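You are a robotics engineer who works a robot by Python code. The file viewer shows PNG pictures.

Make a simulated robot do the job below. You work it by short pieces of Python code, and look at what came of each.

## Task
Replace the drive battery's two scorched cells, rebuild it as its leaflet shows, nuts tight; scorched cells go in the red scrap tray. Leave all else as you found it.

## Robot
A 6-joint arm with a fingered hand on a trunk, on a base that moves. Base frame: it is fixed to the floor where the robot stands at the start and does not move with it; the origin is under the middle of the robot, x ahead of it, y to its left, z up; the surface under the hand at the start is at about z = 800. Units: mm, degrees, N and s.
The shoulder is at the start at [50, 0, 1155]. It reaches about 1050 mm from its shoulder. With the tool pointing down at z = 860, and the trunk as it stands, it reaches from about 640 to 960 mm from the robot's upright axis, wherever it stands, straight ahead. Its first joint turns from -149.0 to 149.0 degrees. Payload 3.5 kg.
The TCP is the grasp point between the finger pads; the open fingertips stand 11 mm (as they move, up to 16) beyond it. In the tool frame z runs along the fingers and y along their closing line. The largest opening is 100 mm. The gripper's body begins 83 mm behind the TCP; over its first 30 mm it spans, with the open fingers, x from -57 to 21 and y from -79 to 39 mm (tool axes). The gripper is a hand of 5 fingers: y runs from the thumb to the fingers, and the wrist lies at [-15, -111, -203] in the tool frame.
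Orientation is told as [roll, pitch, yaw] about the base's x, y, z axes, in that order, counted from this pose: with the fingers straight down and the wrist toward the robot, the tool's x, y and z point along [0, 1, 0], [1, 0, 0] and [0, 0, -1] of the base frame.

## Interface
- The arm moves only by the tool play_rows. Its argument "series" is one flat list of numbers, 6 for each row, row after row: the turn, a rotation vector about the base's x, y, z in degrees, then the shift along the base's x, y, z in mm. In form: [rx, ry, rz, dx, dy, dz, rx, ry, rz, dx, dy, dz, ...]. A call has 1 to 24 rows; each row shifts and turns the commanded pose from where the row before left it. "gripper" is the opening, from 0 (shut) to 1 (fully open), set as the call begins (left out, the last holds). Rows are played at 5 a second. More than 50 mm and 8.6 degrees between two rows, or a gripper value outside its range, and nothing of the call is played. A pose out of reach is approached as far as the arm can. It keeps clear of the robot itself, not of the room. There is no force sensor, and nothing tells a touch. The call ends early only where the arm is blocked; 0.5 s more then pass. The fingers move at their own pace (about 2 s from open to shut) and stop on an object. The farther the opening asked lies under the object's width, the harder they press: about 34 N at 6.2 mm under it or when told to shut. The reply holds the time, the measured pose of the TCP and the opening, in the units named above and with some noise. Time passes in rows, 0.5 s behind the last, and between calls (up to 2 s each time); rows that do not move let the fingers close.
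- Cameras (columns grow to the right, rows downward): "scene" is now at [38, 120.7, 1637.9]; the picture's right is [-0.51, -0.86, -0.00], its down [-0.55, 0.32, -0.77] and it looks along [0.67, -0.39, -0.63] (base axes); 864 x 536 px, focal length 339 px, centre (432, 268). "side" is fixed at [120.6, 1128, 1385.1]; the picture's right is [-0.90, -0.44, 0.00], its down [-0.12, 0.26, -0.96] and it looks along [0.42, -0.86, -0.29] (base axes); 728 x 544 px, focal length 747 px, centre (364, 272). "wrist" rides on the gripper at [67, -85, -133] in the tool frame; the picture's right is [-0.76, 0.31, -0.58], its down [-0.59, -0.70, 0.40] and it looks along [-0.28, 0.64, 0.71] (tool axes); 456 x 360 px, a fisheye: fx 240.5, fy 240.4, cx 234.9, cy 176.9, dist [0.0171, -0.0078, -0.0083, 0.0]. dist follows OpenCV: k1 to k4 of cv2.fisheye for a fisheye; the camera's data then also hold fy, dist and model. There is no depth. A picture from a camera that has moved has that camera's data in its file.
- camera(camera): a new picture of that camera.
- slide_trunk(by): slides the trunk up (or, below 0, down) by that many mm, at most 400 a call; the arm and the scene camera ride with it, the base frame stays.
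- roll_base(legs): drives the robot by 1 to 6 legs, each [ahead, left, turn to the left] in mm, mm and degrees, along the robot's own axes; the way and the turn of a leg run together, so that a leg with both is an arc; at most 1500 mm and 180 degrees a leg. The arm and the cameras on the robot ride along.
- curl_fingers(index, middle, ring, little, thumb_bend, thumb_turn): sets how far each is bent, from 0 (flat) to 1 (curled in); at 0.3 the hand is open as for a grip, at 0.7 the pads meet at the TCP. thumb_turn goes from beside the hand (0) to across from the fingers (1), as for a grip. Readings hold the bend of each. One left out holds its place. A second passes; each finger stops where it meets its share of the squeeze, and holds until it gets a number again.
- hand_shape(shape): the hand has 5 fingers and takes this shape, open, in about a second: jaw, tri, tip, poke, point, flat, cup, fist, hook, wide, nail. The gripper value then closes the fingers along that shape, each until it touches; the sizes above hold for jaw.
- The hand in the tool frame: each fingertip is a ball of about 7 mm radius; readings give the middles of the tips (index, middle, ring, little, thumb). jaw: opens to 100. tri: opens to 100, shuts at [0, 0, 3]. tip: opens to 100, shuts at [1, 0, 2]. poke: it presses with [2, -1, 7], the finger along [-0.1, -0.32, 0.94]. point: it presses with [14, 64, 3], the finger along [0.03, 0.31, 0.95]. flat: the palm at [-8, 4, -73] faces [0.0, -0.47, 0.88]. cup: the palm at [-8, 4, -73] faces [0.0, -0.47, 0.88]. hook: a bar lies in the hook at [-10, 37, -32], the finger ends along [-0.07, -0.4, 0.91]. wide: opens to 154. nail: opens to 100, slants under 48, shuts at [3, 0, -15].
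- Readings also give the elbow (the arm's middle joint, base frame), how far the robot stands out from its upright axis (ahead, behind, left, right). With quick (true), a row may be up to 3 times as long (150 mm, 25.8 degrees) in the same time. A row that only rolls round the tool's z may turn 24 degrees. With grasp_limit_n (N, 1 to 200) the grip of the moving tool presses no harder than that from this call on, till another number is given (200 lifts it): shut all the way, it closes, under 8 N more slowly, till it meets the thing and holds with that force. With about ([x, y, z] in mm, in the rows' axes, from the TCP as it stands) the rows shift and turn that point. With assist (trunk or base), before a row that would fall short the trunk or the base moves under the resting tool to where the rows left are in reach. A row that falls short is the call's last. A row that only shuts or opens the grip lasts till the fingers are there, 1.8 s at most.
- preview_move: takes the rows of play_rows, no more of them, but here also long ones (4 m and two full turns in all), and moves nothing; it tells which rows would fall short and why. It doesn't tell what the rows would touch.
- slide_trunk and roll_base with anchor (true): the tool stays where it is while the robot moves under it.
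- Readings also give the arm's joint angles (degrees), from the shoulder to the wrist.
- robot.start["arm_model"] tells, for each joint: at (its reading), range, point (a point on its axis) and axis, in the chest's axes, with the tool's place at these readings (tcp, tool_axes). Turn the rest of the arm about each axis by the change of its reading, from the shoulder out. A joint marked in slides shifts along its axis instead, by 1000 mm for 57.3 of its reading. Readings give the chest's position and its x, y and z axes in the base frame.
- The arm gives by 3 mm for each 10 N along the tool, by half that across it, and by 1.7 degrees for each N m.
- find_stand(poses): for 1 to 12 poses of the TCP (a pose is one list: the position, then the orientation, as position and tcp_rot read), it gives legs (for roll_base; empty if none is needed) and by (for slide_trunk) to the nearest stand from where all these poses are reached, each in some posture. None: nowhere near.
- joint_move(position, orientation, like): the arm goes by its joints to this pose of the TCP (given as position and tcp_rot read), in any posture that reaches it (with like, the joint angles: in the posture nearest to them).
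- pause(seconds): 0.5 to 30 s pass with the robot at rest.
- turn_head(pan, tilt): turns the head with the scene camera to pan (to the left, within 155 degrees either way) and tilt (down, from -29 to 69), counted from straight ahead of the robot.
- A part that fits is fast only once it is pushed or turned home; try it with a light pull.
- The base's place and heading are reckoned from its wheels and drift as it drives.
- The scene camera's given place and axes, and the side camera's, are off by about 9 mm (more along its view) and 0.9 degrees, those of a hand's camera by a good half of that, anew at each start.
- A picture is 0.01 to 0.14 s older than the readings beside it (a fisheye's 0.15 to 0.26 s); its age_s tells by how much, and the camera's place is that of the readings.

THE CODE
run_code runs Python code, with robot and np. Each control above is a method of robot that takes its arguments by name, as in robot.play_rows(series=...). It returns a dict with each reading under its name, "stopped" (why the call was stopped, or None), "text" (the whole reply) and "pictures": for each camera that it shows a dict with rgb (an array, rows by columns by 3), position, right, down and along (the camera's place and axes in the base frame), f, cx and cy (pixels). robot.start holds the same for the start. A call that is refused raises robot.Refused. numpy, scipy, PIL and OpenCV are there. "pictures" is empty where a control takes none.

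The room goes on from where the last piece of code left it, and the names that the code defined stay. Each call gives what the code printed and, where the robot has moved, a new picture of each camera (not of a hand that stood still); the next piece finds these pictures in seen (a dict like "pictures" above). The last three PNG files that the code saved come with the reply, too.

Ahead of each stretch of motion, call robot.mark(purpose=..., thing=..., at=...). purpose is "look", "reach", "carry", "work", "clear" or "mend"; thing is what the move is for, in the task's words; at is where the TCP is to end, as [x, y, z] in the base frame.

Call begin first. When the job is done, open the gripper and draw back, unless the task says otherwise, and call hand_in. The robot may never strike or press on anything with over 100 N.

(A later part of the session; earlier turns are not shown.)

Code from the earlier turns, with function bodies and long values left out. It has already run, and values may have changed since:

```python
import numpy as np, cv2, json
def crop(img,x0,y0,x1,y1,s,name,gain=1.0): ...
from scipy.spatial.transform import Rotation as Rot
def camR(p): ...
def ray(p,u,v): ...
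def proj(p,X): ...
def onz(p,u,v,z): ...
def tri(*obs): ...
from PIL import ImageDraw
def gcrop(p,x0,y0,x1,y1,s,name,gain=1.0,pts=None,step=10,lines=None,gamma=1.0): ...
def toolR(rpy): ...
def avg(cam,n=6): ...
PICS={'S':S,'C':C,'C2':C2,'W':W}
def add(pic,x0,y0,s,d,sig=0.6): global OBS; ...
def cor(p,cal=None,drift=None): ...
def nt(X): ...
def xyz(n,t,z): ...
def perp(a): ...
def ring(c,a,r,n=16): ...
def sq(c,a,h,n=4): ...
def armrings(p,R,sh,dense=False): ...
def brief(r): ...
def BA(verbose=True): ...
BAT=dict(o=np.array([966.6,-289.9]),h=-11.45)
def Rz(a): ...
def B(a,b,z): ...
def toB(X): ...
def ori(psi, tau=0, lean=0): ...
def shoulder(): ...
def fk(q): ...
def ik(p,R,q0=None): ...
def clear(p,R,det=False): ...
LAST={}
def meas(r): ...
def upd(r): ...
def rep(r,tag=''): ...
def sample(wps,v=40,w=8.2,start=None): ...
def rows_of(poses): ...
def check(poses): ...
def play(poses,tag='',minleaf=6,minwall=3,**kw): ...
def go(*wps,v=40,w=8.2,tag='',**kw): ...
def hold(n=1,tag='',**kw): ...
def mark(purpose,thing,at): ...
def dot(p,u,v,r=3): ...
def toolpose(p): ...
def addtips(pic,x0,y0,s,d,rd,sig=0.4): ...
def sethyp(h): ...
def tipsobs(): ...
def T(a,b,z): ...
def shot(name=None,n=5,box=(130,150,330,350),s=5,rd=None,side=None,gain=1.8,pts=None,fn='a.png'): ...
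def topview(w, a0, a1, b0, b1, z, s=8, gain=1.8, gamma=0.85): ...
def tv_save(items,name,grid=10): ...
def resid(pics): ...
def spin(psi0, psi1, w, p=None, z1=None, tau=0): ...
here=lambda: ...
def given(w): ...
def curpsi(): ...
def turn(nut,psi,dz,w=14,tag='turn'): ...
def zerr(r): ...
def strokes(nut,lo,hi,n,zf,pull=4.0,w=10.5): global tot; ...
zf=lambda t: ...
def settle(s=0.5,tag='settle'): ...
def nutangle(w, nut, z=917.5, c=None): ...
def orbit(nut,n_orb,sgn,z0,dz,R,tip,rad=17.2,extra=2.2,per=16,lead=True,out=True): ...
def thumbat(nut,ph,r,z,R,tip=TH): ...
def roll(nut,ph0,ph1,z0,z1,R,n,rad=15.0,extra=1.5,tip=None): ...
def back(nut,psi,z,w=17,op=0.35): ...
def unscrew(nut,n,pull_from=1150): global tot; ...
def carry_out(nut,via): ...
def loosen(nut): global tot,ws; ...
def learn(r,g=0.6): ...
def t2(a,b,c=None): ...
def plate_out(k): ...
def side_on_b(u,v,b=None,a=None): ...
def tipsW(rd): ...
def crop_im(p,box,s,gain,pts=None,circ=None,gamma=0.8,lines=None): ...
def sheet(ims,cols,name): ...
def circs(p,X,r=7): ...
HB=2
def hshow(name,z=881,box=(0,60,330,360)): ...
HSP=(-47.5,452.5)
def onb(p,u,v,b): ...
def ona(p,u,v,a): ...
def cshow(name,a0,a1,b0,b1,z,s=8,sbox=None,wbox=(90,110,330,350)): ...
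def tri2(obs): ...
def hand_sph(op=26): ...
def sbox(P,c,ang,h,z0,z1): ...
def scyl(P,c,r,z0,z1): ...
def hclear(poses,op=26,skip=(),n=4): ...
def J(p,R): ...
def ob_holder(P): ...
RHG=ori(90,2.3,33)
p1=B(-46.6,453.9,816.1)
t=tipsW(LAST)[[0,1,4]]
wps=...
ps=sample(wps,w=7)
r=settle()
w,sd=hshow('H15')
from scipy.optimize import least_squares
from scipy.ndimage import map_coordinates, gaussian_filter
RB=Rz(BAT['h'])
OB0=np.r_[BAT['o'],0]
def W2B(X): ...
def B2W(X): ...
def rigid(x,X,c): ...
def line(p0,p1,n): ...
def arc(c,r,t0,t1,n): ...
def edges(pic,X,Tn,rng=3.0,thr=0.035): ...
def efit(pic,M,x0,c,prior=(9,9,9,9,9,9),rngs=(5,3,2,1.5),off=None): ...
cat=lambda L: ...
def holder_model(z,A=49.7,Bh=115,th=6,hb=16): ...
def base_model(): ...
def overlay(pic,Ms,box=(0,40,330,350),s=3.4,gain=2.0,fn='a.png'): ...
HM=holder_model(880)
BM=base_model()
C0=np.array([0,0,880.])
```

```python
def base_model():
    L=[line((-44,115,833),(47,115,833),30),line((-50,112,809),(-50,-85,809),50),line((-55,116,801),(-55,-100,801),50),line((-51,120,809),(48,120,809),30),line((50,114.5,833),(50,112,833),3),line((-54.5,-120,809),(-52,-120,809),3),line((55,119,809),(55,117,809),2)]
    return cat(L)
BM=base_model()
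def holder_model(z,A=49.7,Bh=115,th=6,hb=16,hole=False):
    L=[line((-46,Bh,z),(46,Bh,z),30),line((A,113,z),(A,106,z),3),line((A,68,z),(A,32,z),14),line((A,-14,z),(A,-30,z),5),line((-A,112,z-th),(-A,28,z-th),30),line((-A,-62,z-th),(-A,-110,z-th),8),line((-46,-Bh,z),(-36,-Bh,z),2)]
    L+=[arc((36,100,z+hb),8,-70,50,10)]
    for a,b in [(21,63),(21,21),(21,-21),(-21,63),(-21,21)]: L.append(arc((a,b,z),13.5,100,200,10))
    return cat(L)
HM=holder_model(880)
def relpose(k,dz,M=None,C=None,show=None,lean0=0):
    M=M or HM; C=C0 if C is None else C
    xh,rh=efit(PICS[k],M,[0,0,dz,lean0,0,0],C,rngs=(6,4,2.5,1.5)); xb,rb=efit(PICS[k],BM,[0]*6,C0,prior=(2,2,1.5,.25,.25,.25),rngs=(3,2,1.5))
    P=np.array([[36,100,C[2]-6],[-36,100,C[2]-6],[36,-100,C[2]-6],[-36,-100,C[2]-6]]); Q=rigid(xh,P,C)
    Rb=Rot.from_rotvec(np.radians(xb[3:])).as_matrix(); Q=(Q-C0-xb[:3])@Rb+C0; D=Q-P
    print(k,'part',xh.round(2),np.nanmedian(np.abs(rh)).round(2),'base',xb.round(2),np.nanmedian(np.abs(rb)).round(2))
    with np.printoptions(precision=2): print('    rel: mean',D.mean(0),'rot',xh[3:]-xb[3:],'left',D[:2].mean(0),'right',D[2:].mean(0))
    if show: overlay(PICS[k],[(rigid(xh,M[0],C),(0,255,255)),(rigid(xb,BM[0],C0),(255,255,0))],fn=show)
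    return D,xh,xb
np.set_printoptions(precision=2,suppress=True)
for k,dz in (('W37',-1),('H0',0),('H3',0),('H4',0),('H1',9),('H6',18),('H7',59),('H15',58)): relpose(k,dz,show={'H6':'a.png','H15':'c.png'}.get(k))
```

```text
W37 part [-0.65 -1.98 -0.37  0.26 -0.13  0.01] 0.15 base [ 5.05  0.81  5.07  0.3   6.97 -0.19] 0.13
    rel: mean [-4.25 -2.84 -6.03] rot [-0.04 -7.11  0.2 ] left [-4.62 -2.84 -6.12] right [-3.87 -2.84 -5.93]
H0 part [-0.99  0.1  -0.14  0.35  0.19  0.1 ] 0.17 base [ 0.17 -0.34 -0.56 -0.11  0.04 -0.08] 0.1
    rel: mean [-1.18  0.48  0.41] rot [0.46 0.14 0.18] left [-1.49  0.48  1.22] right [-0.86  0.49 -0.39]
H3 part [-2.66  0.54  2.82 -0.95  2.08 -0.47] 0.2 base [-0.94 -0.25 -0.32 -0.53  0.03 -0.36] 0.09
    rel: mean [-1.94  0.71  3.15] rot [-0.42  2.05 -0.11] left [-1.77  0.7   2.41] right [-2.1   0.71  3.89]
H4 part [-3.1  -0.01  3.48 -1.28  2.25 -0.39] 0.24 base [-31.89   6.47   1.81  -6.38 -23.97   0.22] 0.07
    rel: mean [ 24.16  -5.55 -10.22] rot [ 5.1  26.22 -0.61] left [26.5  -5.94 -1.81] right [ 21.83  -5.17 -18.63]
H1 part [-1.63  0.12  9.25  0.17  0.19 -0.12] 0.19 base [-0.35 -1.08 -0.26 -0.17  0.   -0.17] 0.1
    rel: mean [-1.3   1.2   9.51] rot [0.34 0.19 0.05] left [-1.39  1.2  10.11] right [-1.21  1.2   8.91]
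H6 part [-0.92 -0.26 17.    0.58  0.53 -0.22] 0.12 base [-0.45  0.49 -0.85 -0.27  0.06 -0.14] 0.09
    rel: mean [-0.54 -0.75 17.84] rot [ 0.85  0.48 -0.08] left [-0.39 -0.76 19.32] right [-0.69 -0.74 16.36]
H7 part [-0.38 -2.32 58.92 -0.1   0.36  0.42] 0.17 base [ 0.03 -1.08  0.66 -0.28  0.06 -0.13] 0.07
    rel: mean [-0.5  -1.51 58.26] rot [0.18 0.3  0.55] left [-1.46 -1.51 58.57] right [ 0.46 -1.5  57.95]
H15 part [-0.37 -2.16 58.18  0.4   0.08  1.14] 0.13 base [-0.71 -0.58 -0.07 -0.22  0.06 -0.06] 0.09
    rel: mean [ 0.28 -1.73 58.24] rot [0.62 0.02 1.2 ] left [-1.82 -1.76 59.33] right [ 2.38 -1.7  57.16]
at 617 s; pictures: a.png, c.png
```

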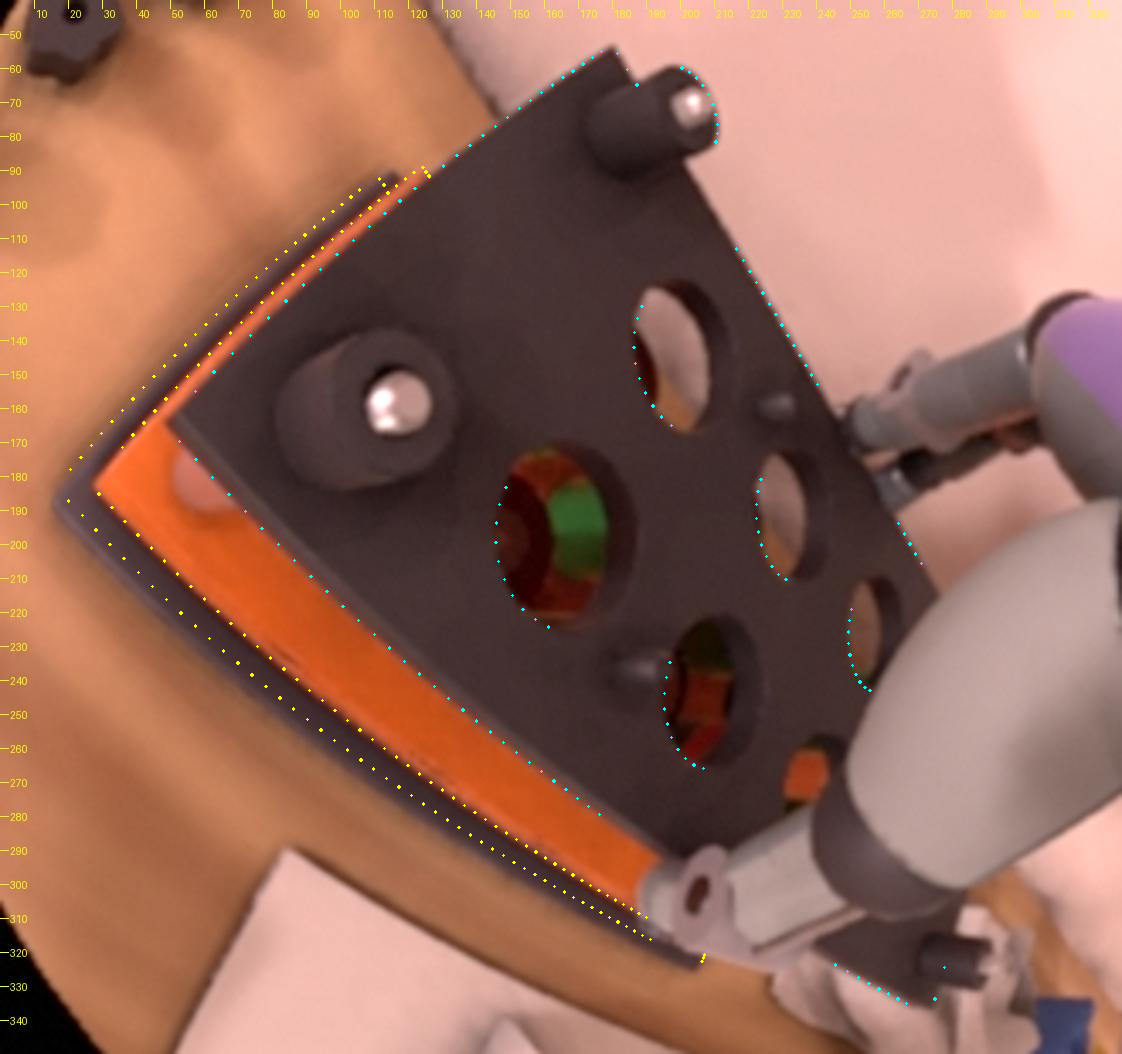

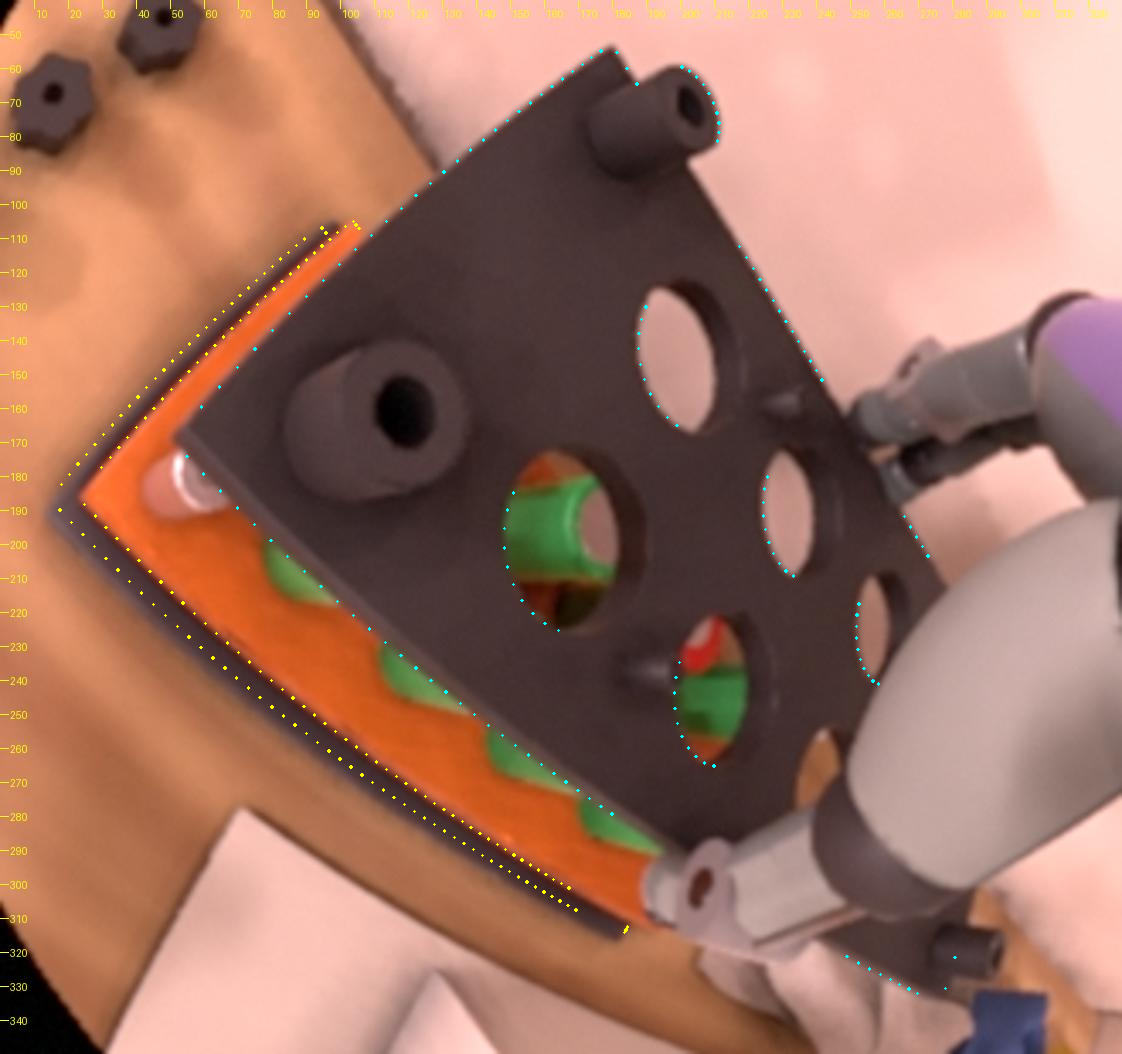

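```python
def efit(pic,M,x0,c,prior=(9,9,9,9,9,9),rngs=(5,3,2,1.5),off=None):
    X,Tn=M; x=np.array(x0,float); q=cor(pic); prior=np.array(prior,float)
    for rg in rngs:
        Xc=rigid(x,X,c); m,n,ok=edges(pic,Xc,Tn@Rot.from_rotvec(np.radians(x[3:])).as_matrix().T,rg)
        for it in range(4):
            e=((proj(q,B2W(rigid(x,X,c)))-m)*n).sum(1); sc_=max(0.45,rg/3 if it<2 else 0.45); wt=ok/np.sqrt(1+(e/sc_)**2)
            x=least_squares(lambda x:np.r_[wt*((proj(q,B2W(rigid(x,X,c)))-m)*n).sum(1)/0.7,(x-x0)/prior],x).x
    res=((proj(q,B2W(rigid(x,X,c)))-m)*n).sum(1); res[~ok]=np.nan
    return x,res
def base_model():
    L=[line((-44,115,833),(47,115,833),30),line((-50,112,809),(-50,-85,809),50),line((-56.3,116,801),(-56.3,-100,801),50),line((-51,120,809),(48,120,809),30),line((50,114.5,833),(50,112,833),3),line((-54.5,-120,809),(-52,-120,809),3),line((55,119,809),(55,117,809),2)]
    return cat(L)
BM=base_model()
def holder_model(z,A=49.7,Bh=115,th=6,hb=16):
    L=[line((-46,Bh,z),(46,Bh,z),30),line((A,113,z),(A,108,z),3),line((A,64,z),(A,32,z),14),line((A,-14,z),(A,-30,z),5),line((-A,112,z-th),(-A,28,z-th),30),line((-A,-62,z-th),(-A,-110,z-th),8),line((-46,-Bh,z),(-42,-Bh,z),2)]
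    L+=[arc((36,100,z+hb),8,-70,50,10)]
    for a,b in [(21,63),(21,21),(21,-21),(-21,63),(-21,21)]: L.append(arc((a,b,z),13.5,100,200,10))
    return cat(L)
HM=holder_model(880)
def relpose(k,dz,M=None,C=None,show=None,x0=(0,0,0,0,0),prior=(3,3,2,1,1,1.5)):
    M=M or HM; C=C0 if C is None else C
    xh,rh=efit(PICS[k],M,[x0[0],x0[1],dz,x0[2],x0[3],x0[4]],C,prior=prior,rngs=(5,3,2,1.5)); xb,rb=efit(PICS[k],BM,[0]*6,C0,prior=(1.5,1.5,1.2,.2,.2,.2),rngs=(2.5,2,1.5))
    P=np.array([[36,100,C[2]-6],[-36,100,C[2]-6],[36,-100,C[2]-6],[-36,-100,C[2]-6]]); Q=rigid(xh,P,C)
    Rb=Rot.from_rotvec(np.radians(xb[3:])).as_matrix(); Q=(Q-C0-xb[:3])@Rb+C0; D=Q-P
    print(k,'part',xh.round(2),np.nanmedian(np.abs(rh)).round(2),'base',xb.round(2),np.nanmedian(np.abs(rb)).round(2))
    print('    rel: mean',D.mean(0).round(2),'rot',(xh[3:]-xb[3:]).round(2),'left',D[:2].mean(0).round(2),'right',D[2:].mean(0).round(2))
    if show: overlay(PICS[k],[(rigid(xh,M[0],C),(0,255,255)),(rigid(xb,BM[0],C0),(255,255,0))],fn=show)
    return D,xh,xb
for k,dz in (('W37',-1),('H0',0),('H3',0),('H4',0),('H1',9),('H6',18),('H7',59),('H15',58)): relpose(k,dz)
R3=ori(-1.15,2.5,23.4)
r=go((B(-0.8,HB+1.9,925.5),R3),v=5,tag='align'); r=settle()
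w,sd=hshow('H16')
_=relpose('H16',47.5,show='a.png')
```

```text
W37 part [-0.72 -1.96 -0.25  0.22 -0.05 -0.01] 0.15 base [-0.76  0.3   0.43  0.17  0.06 -0.17] 0.12
    rel: mean [ 0.06 -2.26 -0.67] rot [ 0.05 -0.11  0.16] left [-0.21 -2.26 -0.59] right [ 0.34 -2.26 -0.75]
H0 part [-1.02  0.1  -0.09  0.32  0.21  0.09] 0.16 base [ 0.07 -0.36 -0.32 -0.04  0.08 -0.03] 0.15
    rel: mean [-1.1   0.51  0.23] rot [0.36 0.13 0.12] left [-1.31  0.5   0.86] right [-0.89  0.51 -0.4 ]
H3 part [-2.58  0.52  2.67 -0.9   2.01 -0.44] 0.19 base [-0.91 -0.53 -0.41 -0.18  0.12 -0.21] 0.26
    rel: mean [-1.88  0.96  3.08] rot [-0.72  1.88 -0.23] left [-1.5   0.95  1.82] right [-2.25  0.97  4.35]
H4 part [-2.87 -0.02  2.65 -0.84  2.06 -0.28] 0.23 base [-0.71  1.19  0.27 -0.07  0.14  0.02] 0.19
    rel: mean [-2.36 -1.3   2.38] rot [-0.77  1.92 -0.3 ] left [-1.86 -1.31  1.03] right [-2.87 -1.29  3.73]
H1 part [-1.61  0.09  9.21  0.18  0.16 -0.11] 0.18 base [-0.39 -1.13 -0.04 -0.06  0.08 -0.09] 0.18
    rel: mean [-1.24  1.24  9.25] rot [ 0.24  0.09 -0.02] left [-1.2   1.24  9.67] right [-1.27  1.24  8.84]
H6 part [-0.93 -0.26 17.04  0.54  0.54 -0.23] 0.12 base [-0.57  0.33 -0.27 -0.02  0.09 -0.04] 0.16
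    rel: mean [-0.44 -0.54 17.31] rot [ 0.56  0.45 -0.19] left [-0.11 -0.54 18.29] right [-0.77 -0.53 16.33]
H7 part [-0.41 -2.32 58.98 -0.13  0.39  0.41] 0.18 base [-0.01 -1.23  0.77 -0.08  0.06 -0.04] 0.12
    rel: mean [-0.49 -1.18 58.21] rot [-0.05  0.33  0.45] left [-1.28 -1.19 58.13] right [ 0.29 -1.18 58.29]
H15 part [-0.4  -2.15 58.29  0.35  0.15  1.13] 0.13 base [-0.76 -0.7   0.13 -0.07  0.07  0.02] 0.12
    rel: mean [ 0.28 -1.48 58.16] rot [0.42 0.08 1.11] left [-1.65 -1.51 58.89] right [ 2.21 -1.46 57.43]
align t 618.3 B [ -1.6   3.7 924.7] err [-0.8 -0.2 -0.8] rot [-0.2 -0.2  0.4] open 99.4 chest 1214.2 
settle t 618.8 B [ -1.6   3.7 924.7] err [-0.8 -0.2 -0.8] rot [-0.2 -0.2  0.5] open 99.4 chest 1214.2 
tips [array([ 55.6,  10.2, 921. ]), array([ 52.5,  -7.8, 922.8]), array([-54.6,   5. , 922.8])] [0.29, 0.32, 1.0, 1.0, 0.3, 0.98]
H16 part [-1.44 -0.52 48.27  0.21  0.16  0.08] 0.11 base [-1.41 -0.09  0.71 -0.07  0.09  0.06] 0.11
    rel: mean [-0.11 -0.45 47.56] rot [0.28 0.07 0.02] left [-0.15 -0.45 48.05] right [-0.07 -0.45 47.07]
at 619 s; pictures: scene, wrist, side, c.png, a.png
```

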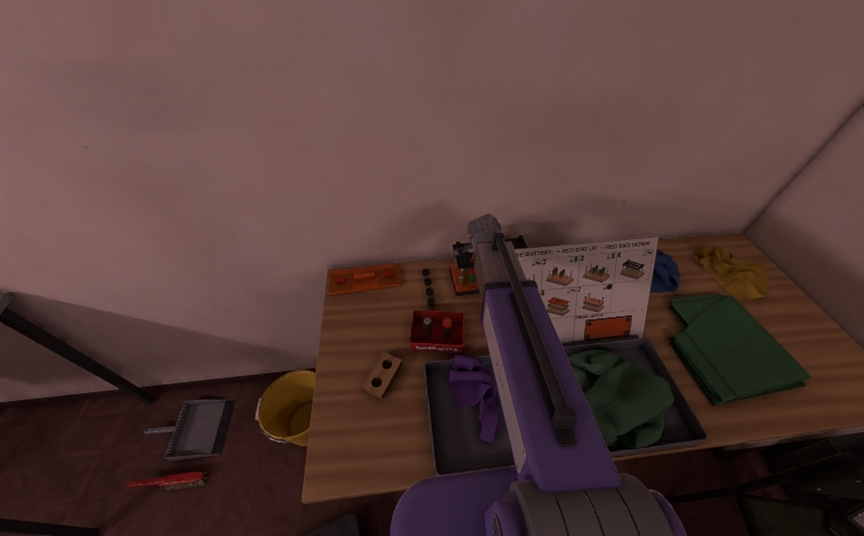

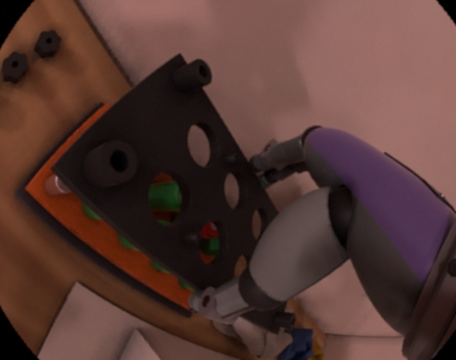

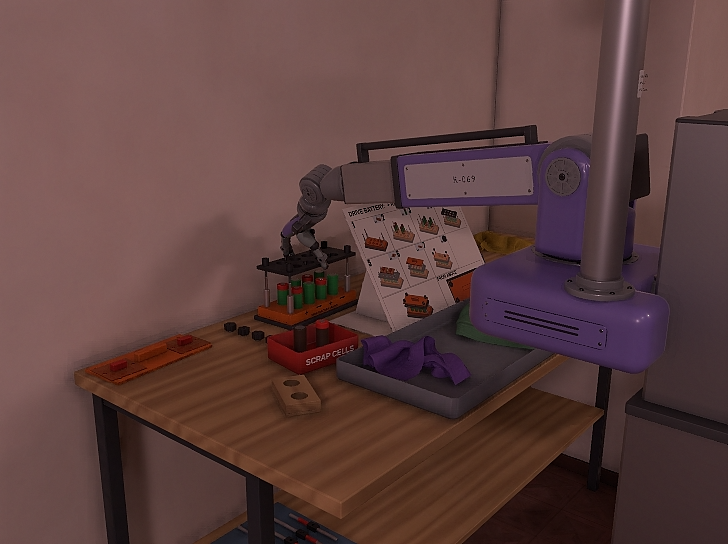

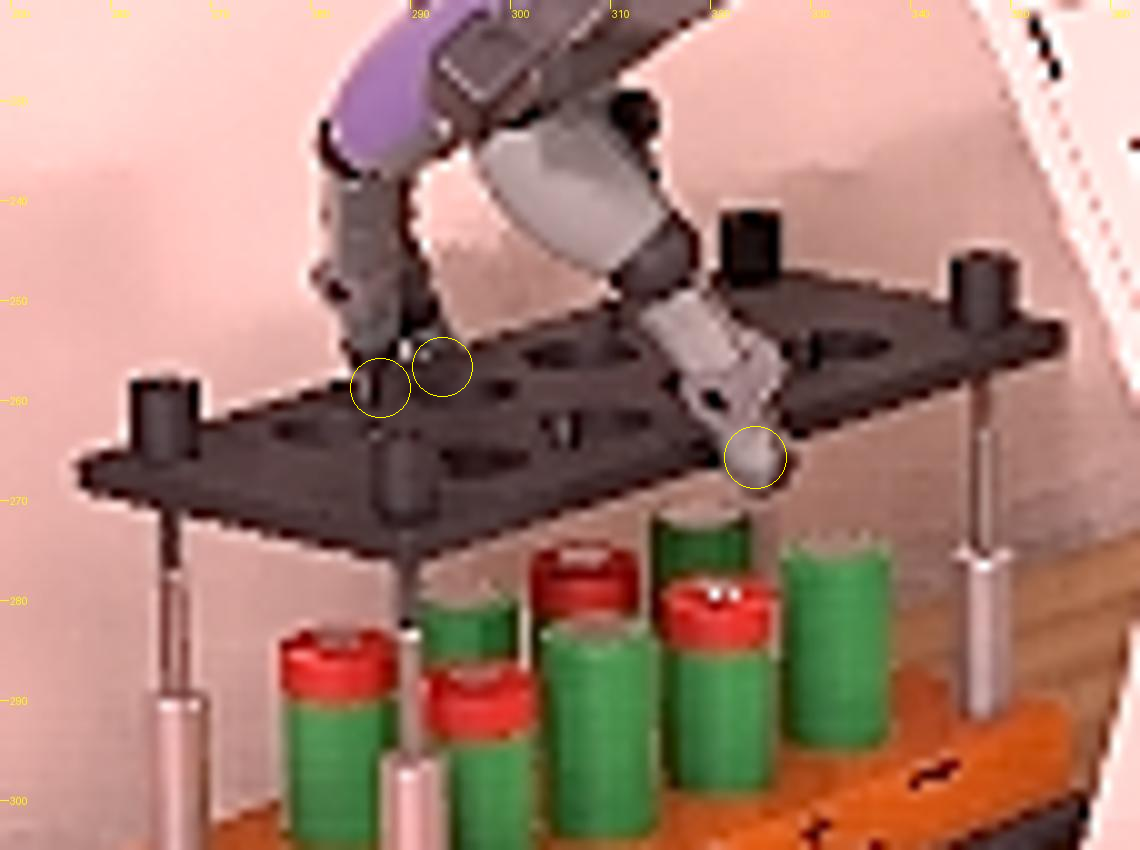

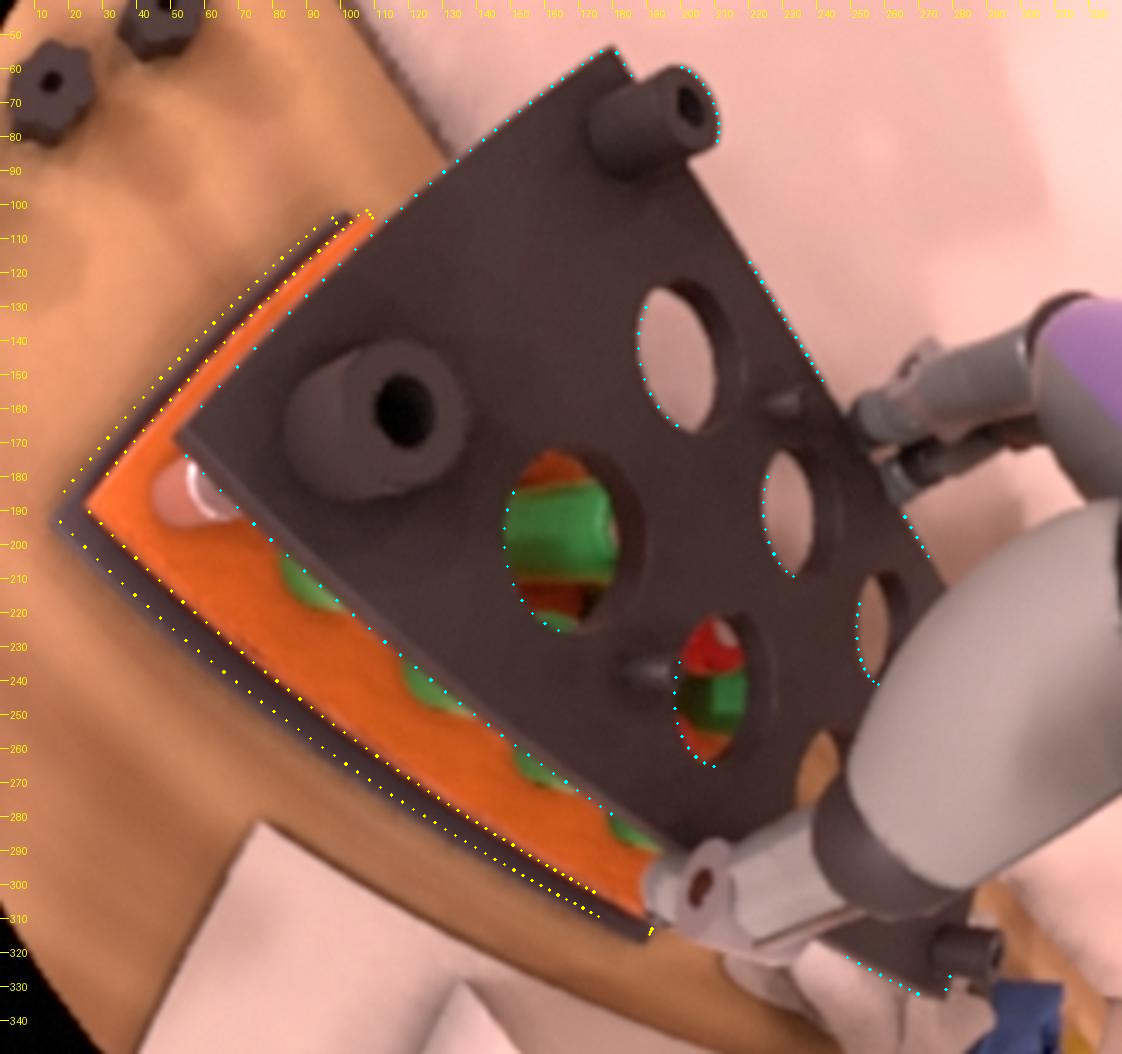

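```python
r=go((B(-1.0,HB+2.1,915),R3),v=2.4,tag='enter'); r=settle()
w,sd=hshow('H17')
_=relpose('H17',37,show='a.png')
```

```text
enter t 620.3 B [ -1.4   5.1 913.8] err [-0.4  1.  -1.2] rot [-0.2 -0.3  0.3] open 99.7 chest 1214.2 
settle t 620.8 B [ -1.4   5.1 913.9] err [-0.4  1.  -1.1] rot [-0.2 -0.3  0.3] open 99.7 chest 1214.2 
tips [array([ 55.6,  11.8, 909.1]), array([ 52.7,  -6.6, 912.1]), array([-55.7,   5. , 912. ])] [0.29, 0.32, 1.0, 1.0, 0.3, 0.98]
H17 part [-1.41  0.48 37.25 -2.55  0.56  0.02] 0.11 base [-0.88  1.1   0.51 -0.07  0.09 -0.05] 0.14
    rel: mean [-0.63 -0.92 36.74] rot [-2.48  0.47  0.07] left [-0.77 -1.02 32.42] right [-0.49 -0.83 41.06]
at 621 s; pictures: scene, wrist, side, c.png, a.png
```

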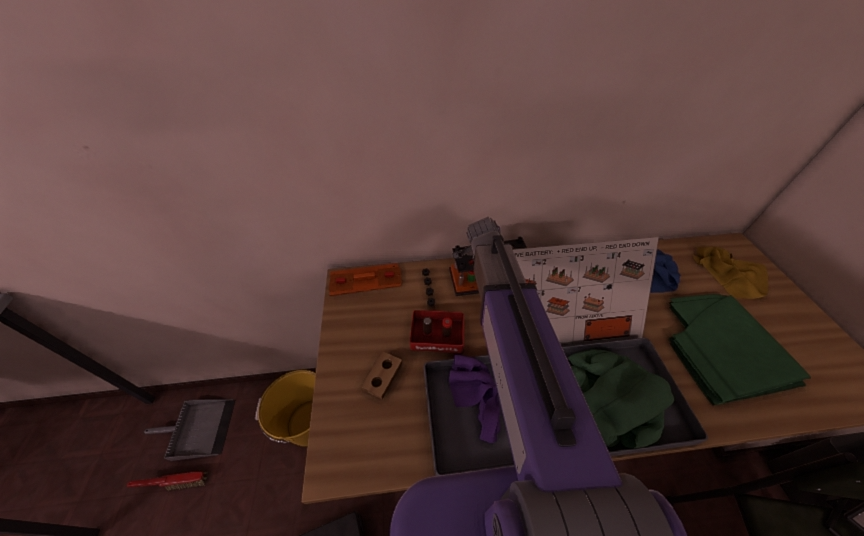

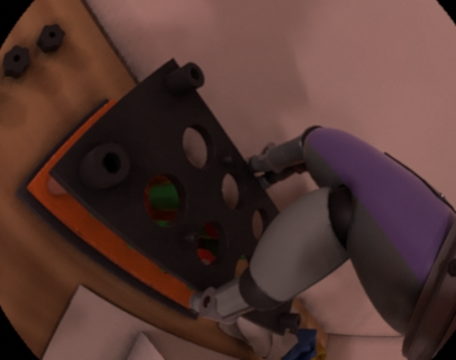

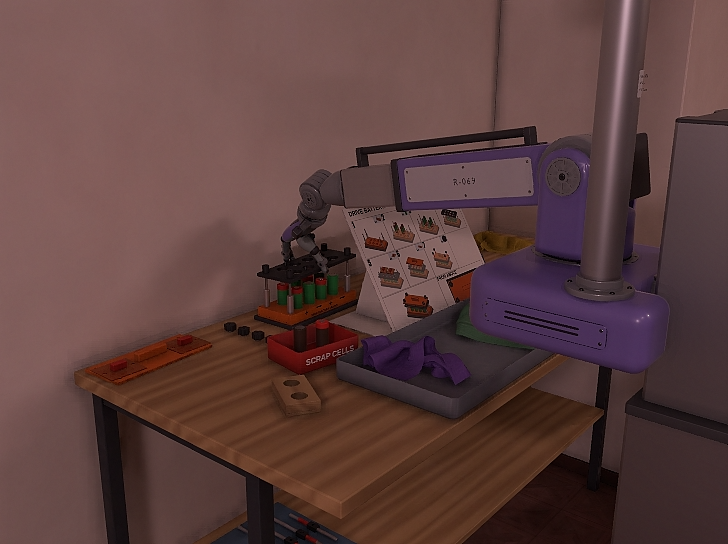

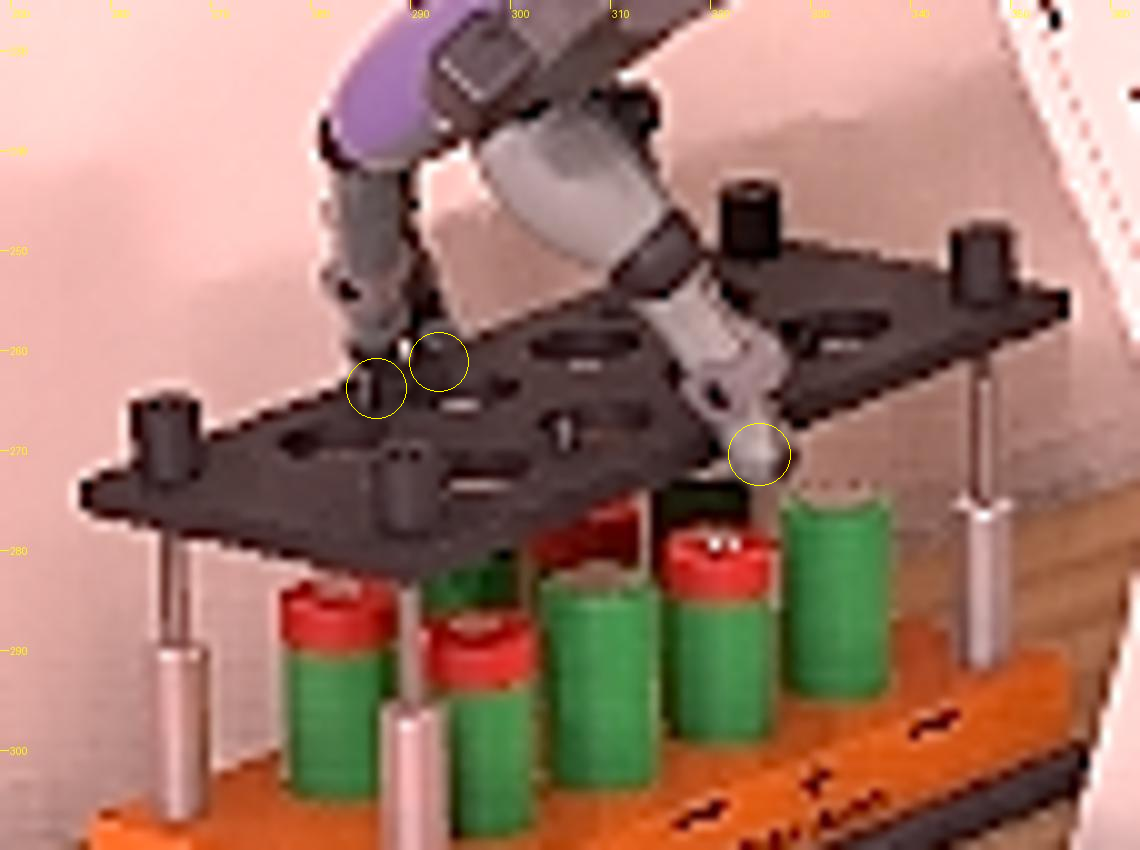

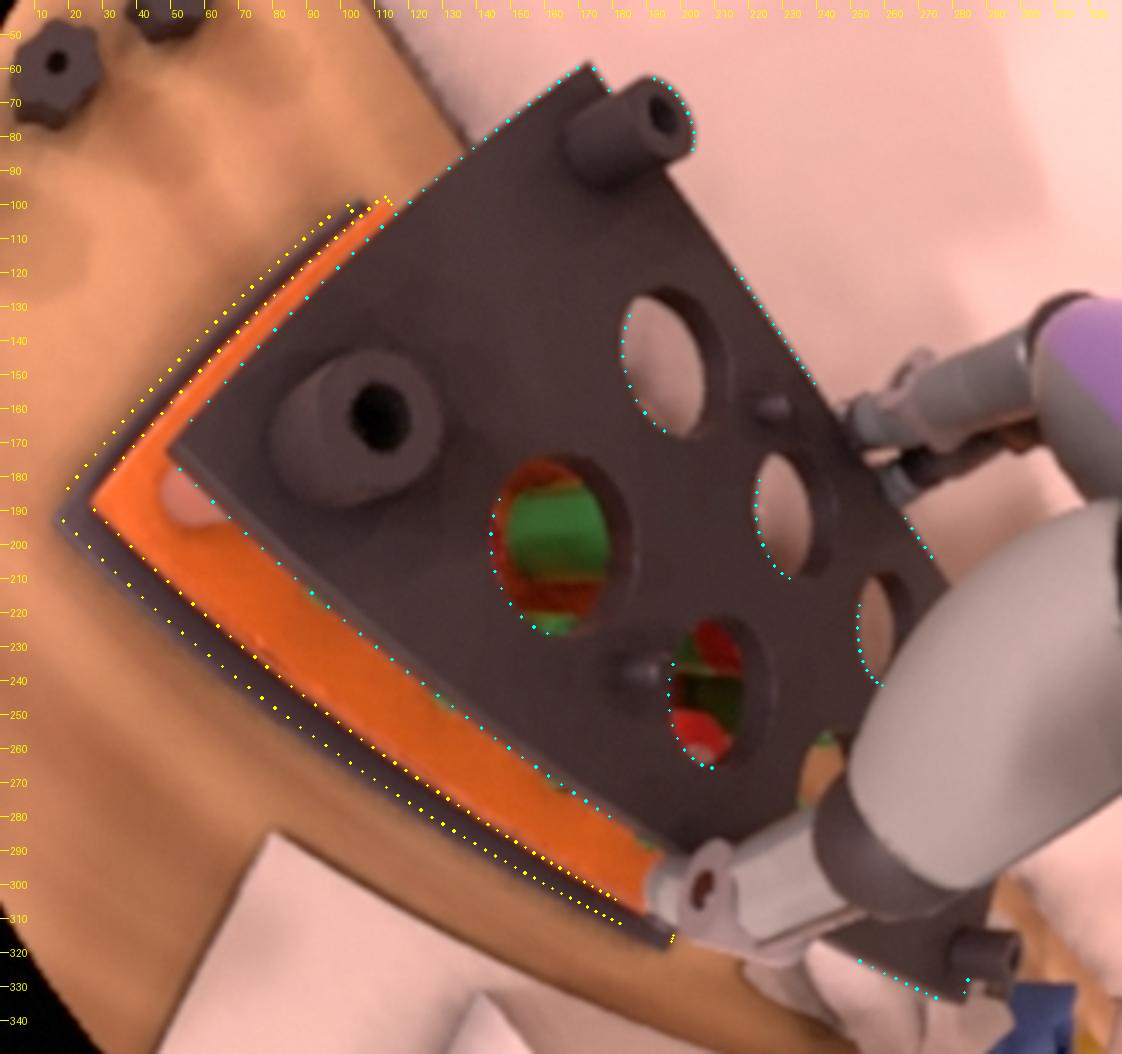

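```python
r=go((B(-1.0,HB+3.5,915),R3),v=0.7,tag='shift'); r=settle()
w,sd=hshow('H18')
_=relpose('H18',37,show='a.png',x0=(-1,1,-1.5,0,0),prior=(3,3,2,2,1,1.5))
```

```text
shift t 621.9 B [ -1.4   5.3 913.8] err [-0.4 -0.2 -1.2] rot [-0.2 -0.2  0.3] open 99.7 chest 1214.2 
settle t 622.4 B [ -1.3   5.3 913.8] err [-0.3 -0.2 -1.2] rot [-0.2 -0.2  0.2] open 99.7 chest 1214.2 
tips [array([ 55.7,  11.9, 908.9]), array([ 52.8,  -6.5, 911.9]), array([-55.7,   5.3, 912. ])] [0.29, 0.32, 1.0, 1.0, 0.3, 0.98]
H18 part [-1.36  0.44 37.3  -2.65  0.66 -0.07] 0.11 base [-0.98  1.04  0.59 -0.07  0.1  -0.09] 0.15
    rel: mean [-0.5  -0.92 36.71] rot [-2.57  0.56  0.02] left [-0.55 -1.02 32.22] right [-0.45 -0.82 41.21]
at 622 s; pictures: scene, wrist, side, c.png, a.png
```

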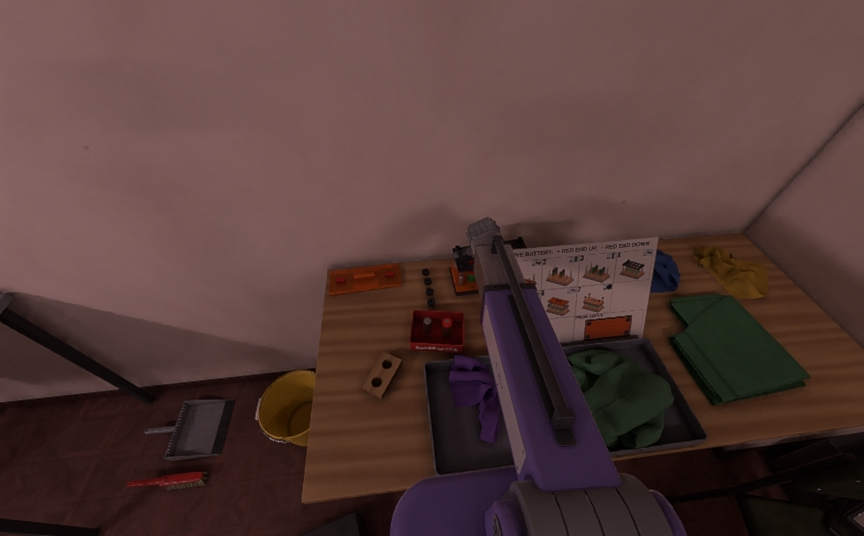

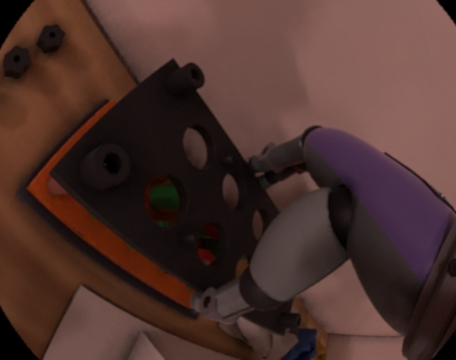

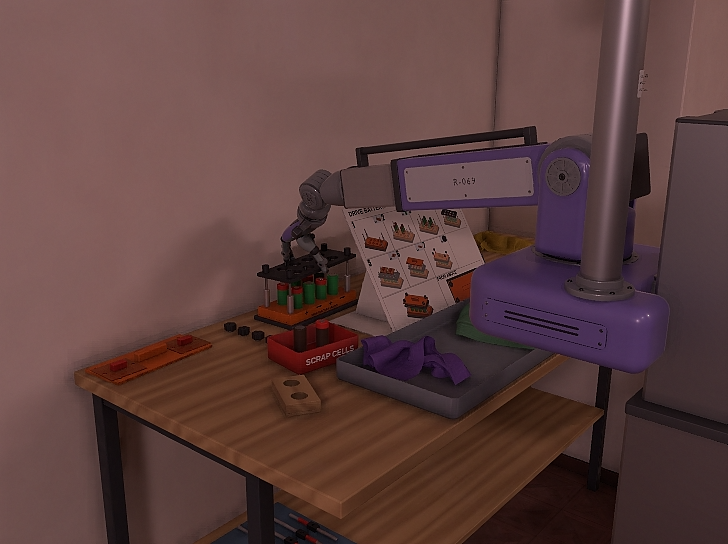

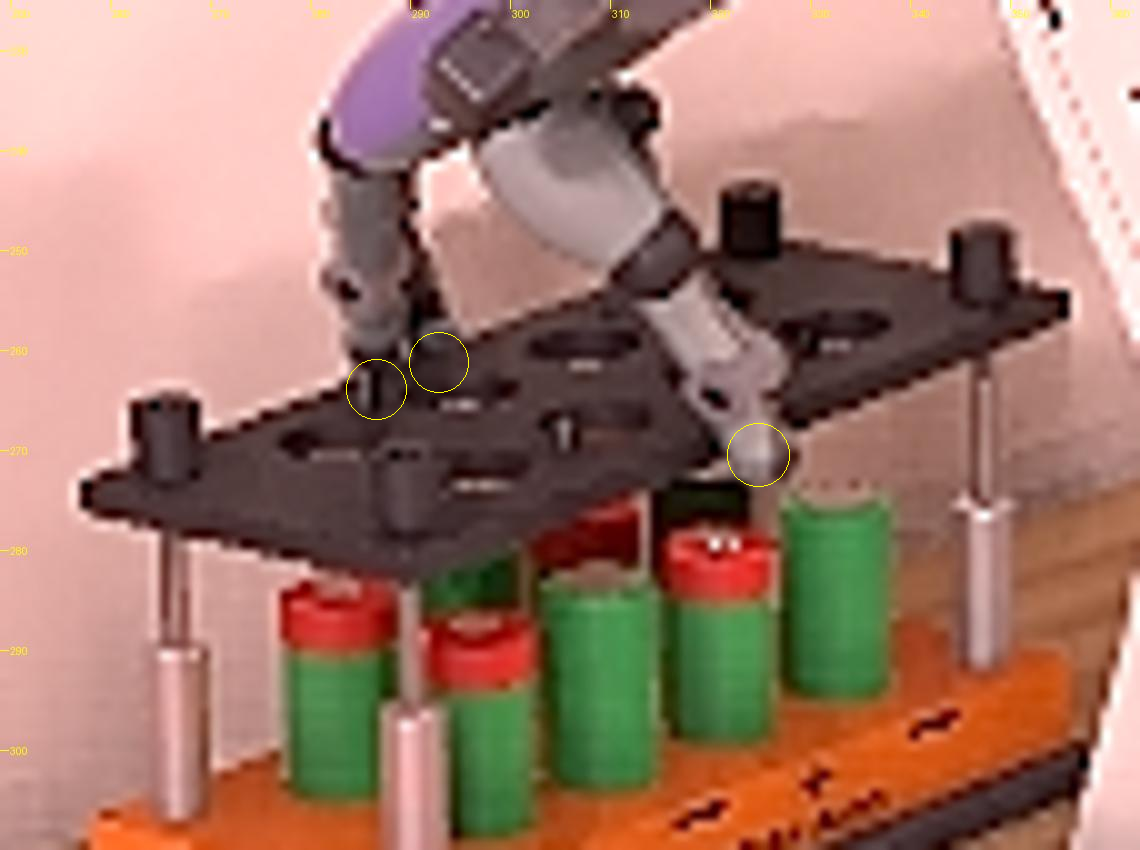

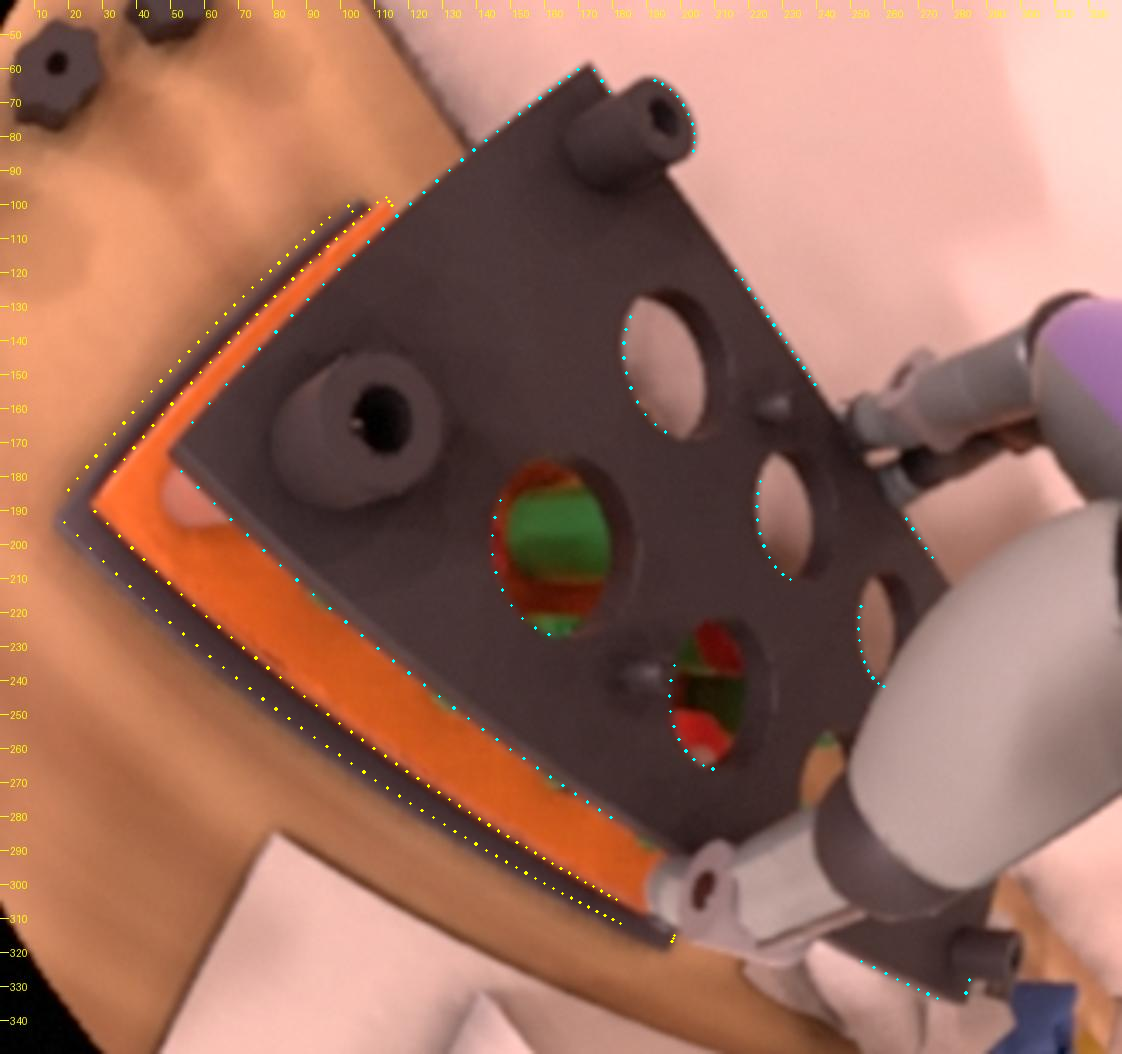

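```python
for L in (20.6,21.5,22.5,23.4): print(L,[clear(B(-1,3.5,z),ori(-1.15,2.5,L))['leaf'] for z in (876,880,885,890,900)])
R4=ori(-1.15,2.5,20.8)
r=go((B(-1.0,HB+1.5,915),R3,1.2),(B(-1.0,HB+1.5,913.5),R4,1.0),w=0.9,tag='level'); r=settle()
w,sd=hshow('H19')
_=relpose('H19',35.5,show='a.png',x0=(-1,0,-1,0,0),prior=(3,3,2,2,1,1.5))
```

```text
20.6 [4, 7, 11, 14, 17]
21.5 [4, 7, 11, 15, 19]
22.5 [5, 8, 11, 15, 21]
23.4 [6, 9, 12, 16, 22]
level t 624.1 B [ -1.9   2.9 912.9] err [-0.9 -0.6 -0.6] rot [-0.4 -0.2  0.3] open 99.0 chest 1214.2 
settle t 624.6 B [ -1.9   2.9 913. ] err [-0.9 -0.6 -0.5] rot [-0.4 -0.2  0.3] open 99.0 chest 1214.2 
tips [array([ 54.1,   8.8, 908.4]), array([ 51.3,  -7.8, 910.7]), array([-56.4,   4.4, 911. ])] [0.29, 0.32, 1.0, 1.0, 0.3, 0.98]
H19 part [-1.99 -1.37 35.95 -0.6   0.67  0.03] 0.13 base [-1.65  0.01  0.85 -0.02  0.08  0.01] 0.11
    rel: mean [-0.45 -1.45 35.1 ] rot [-0.58  0.59  0.02] left [-0.49 -1.46 34.09] right [-0.41 -1.45 36.11]
at 625 s; pictures: scene, wrist, side, c.png, a.png
```

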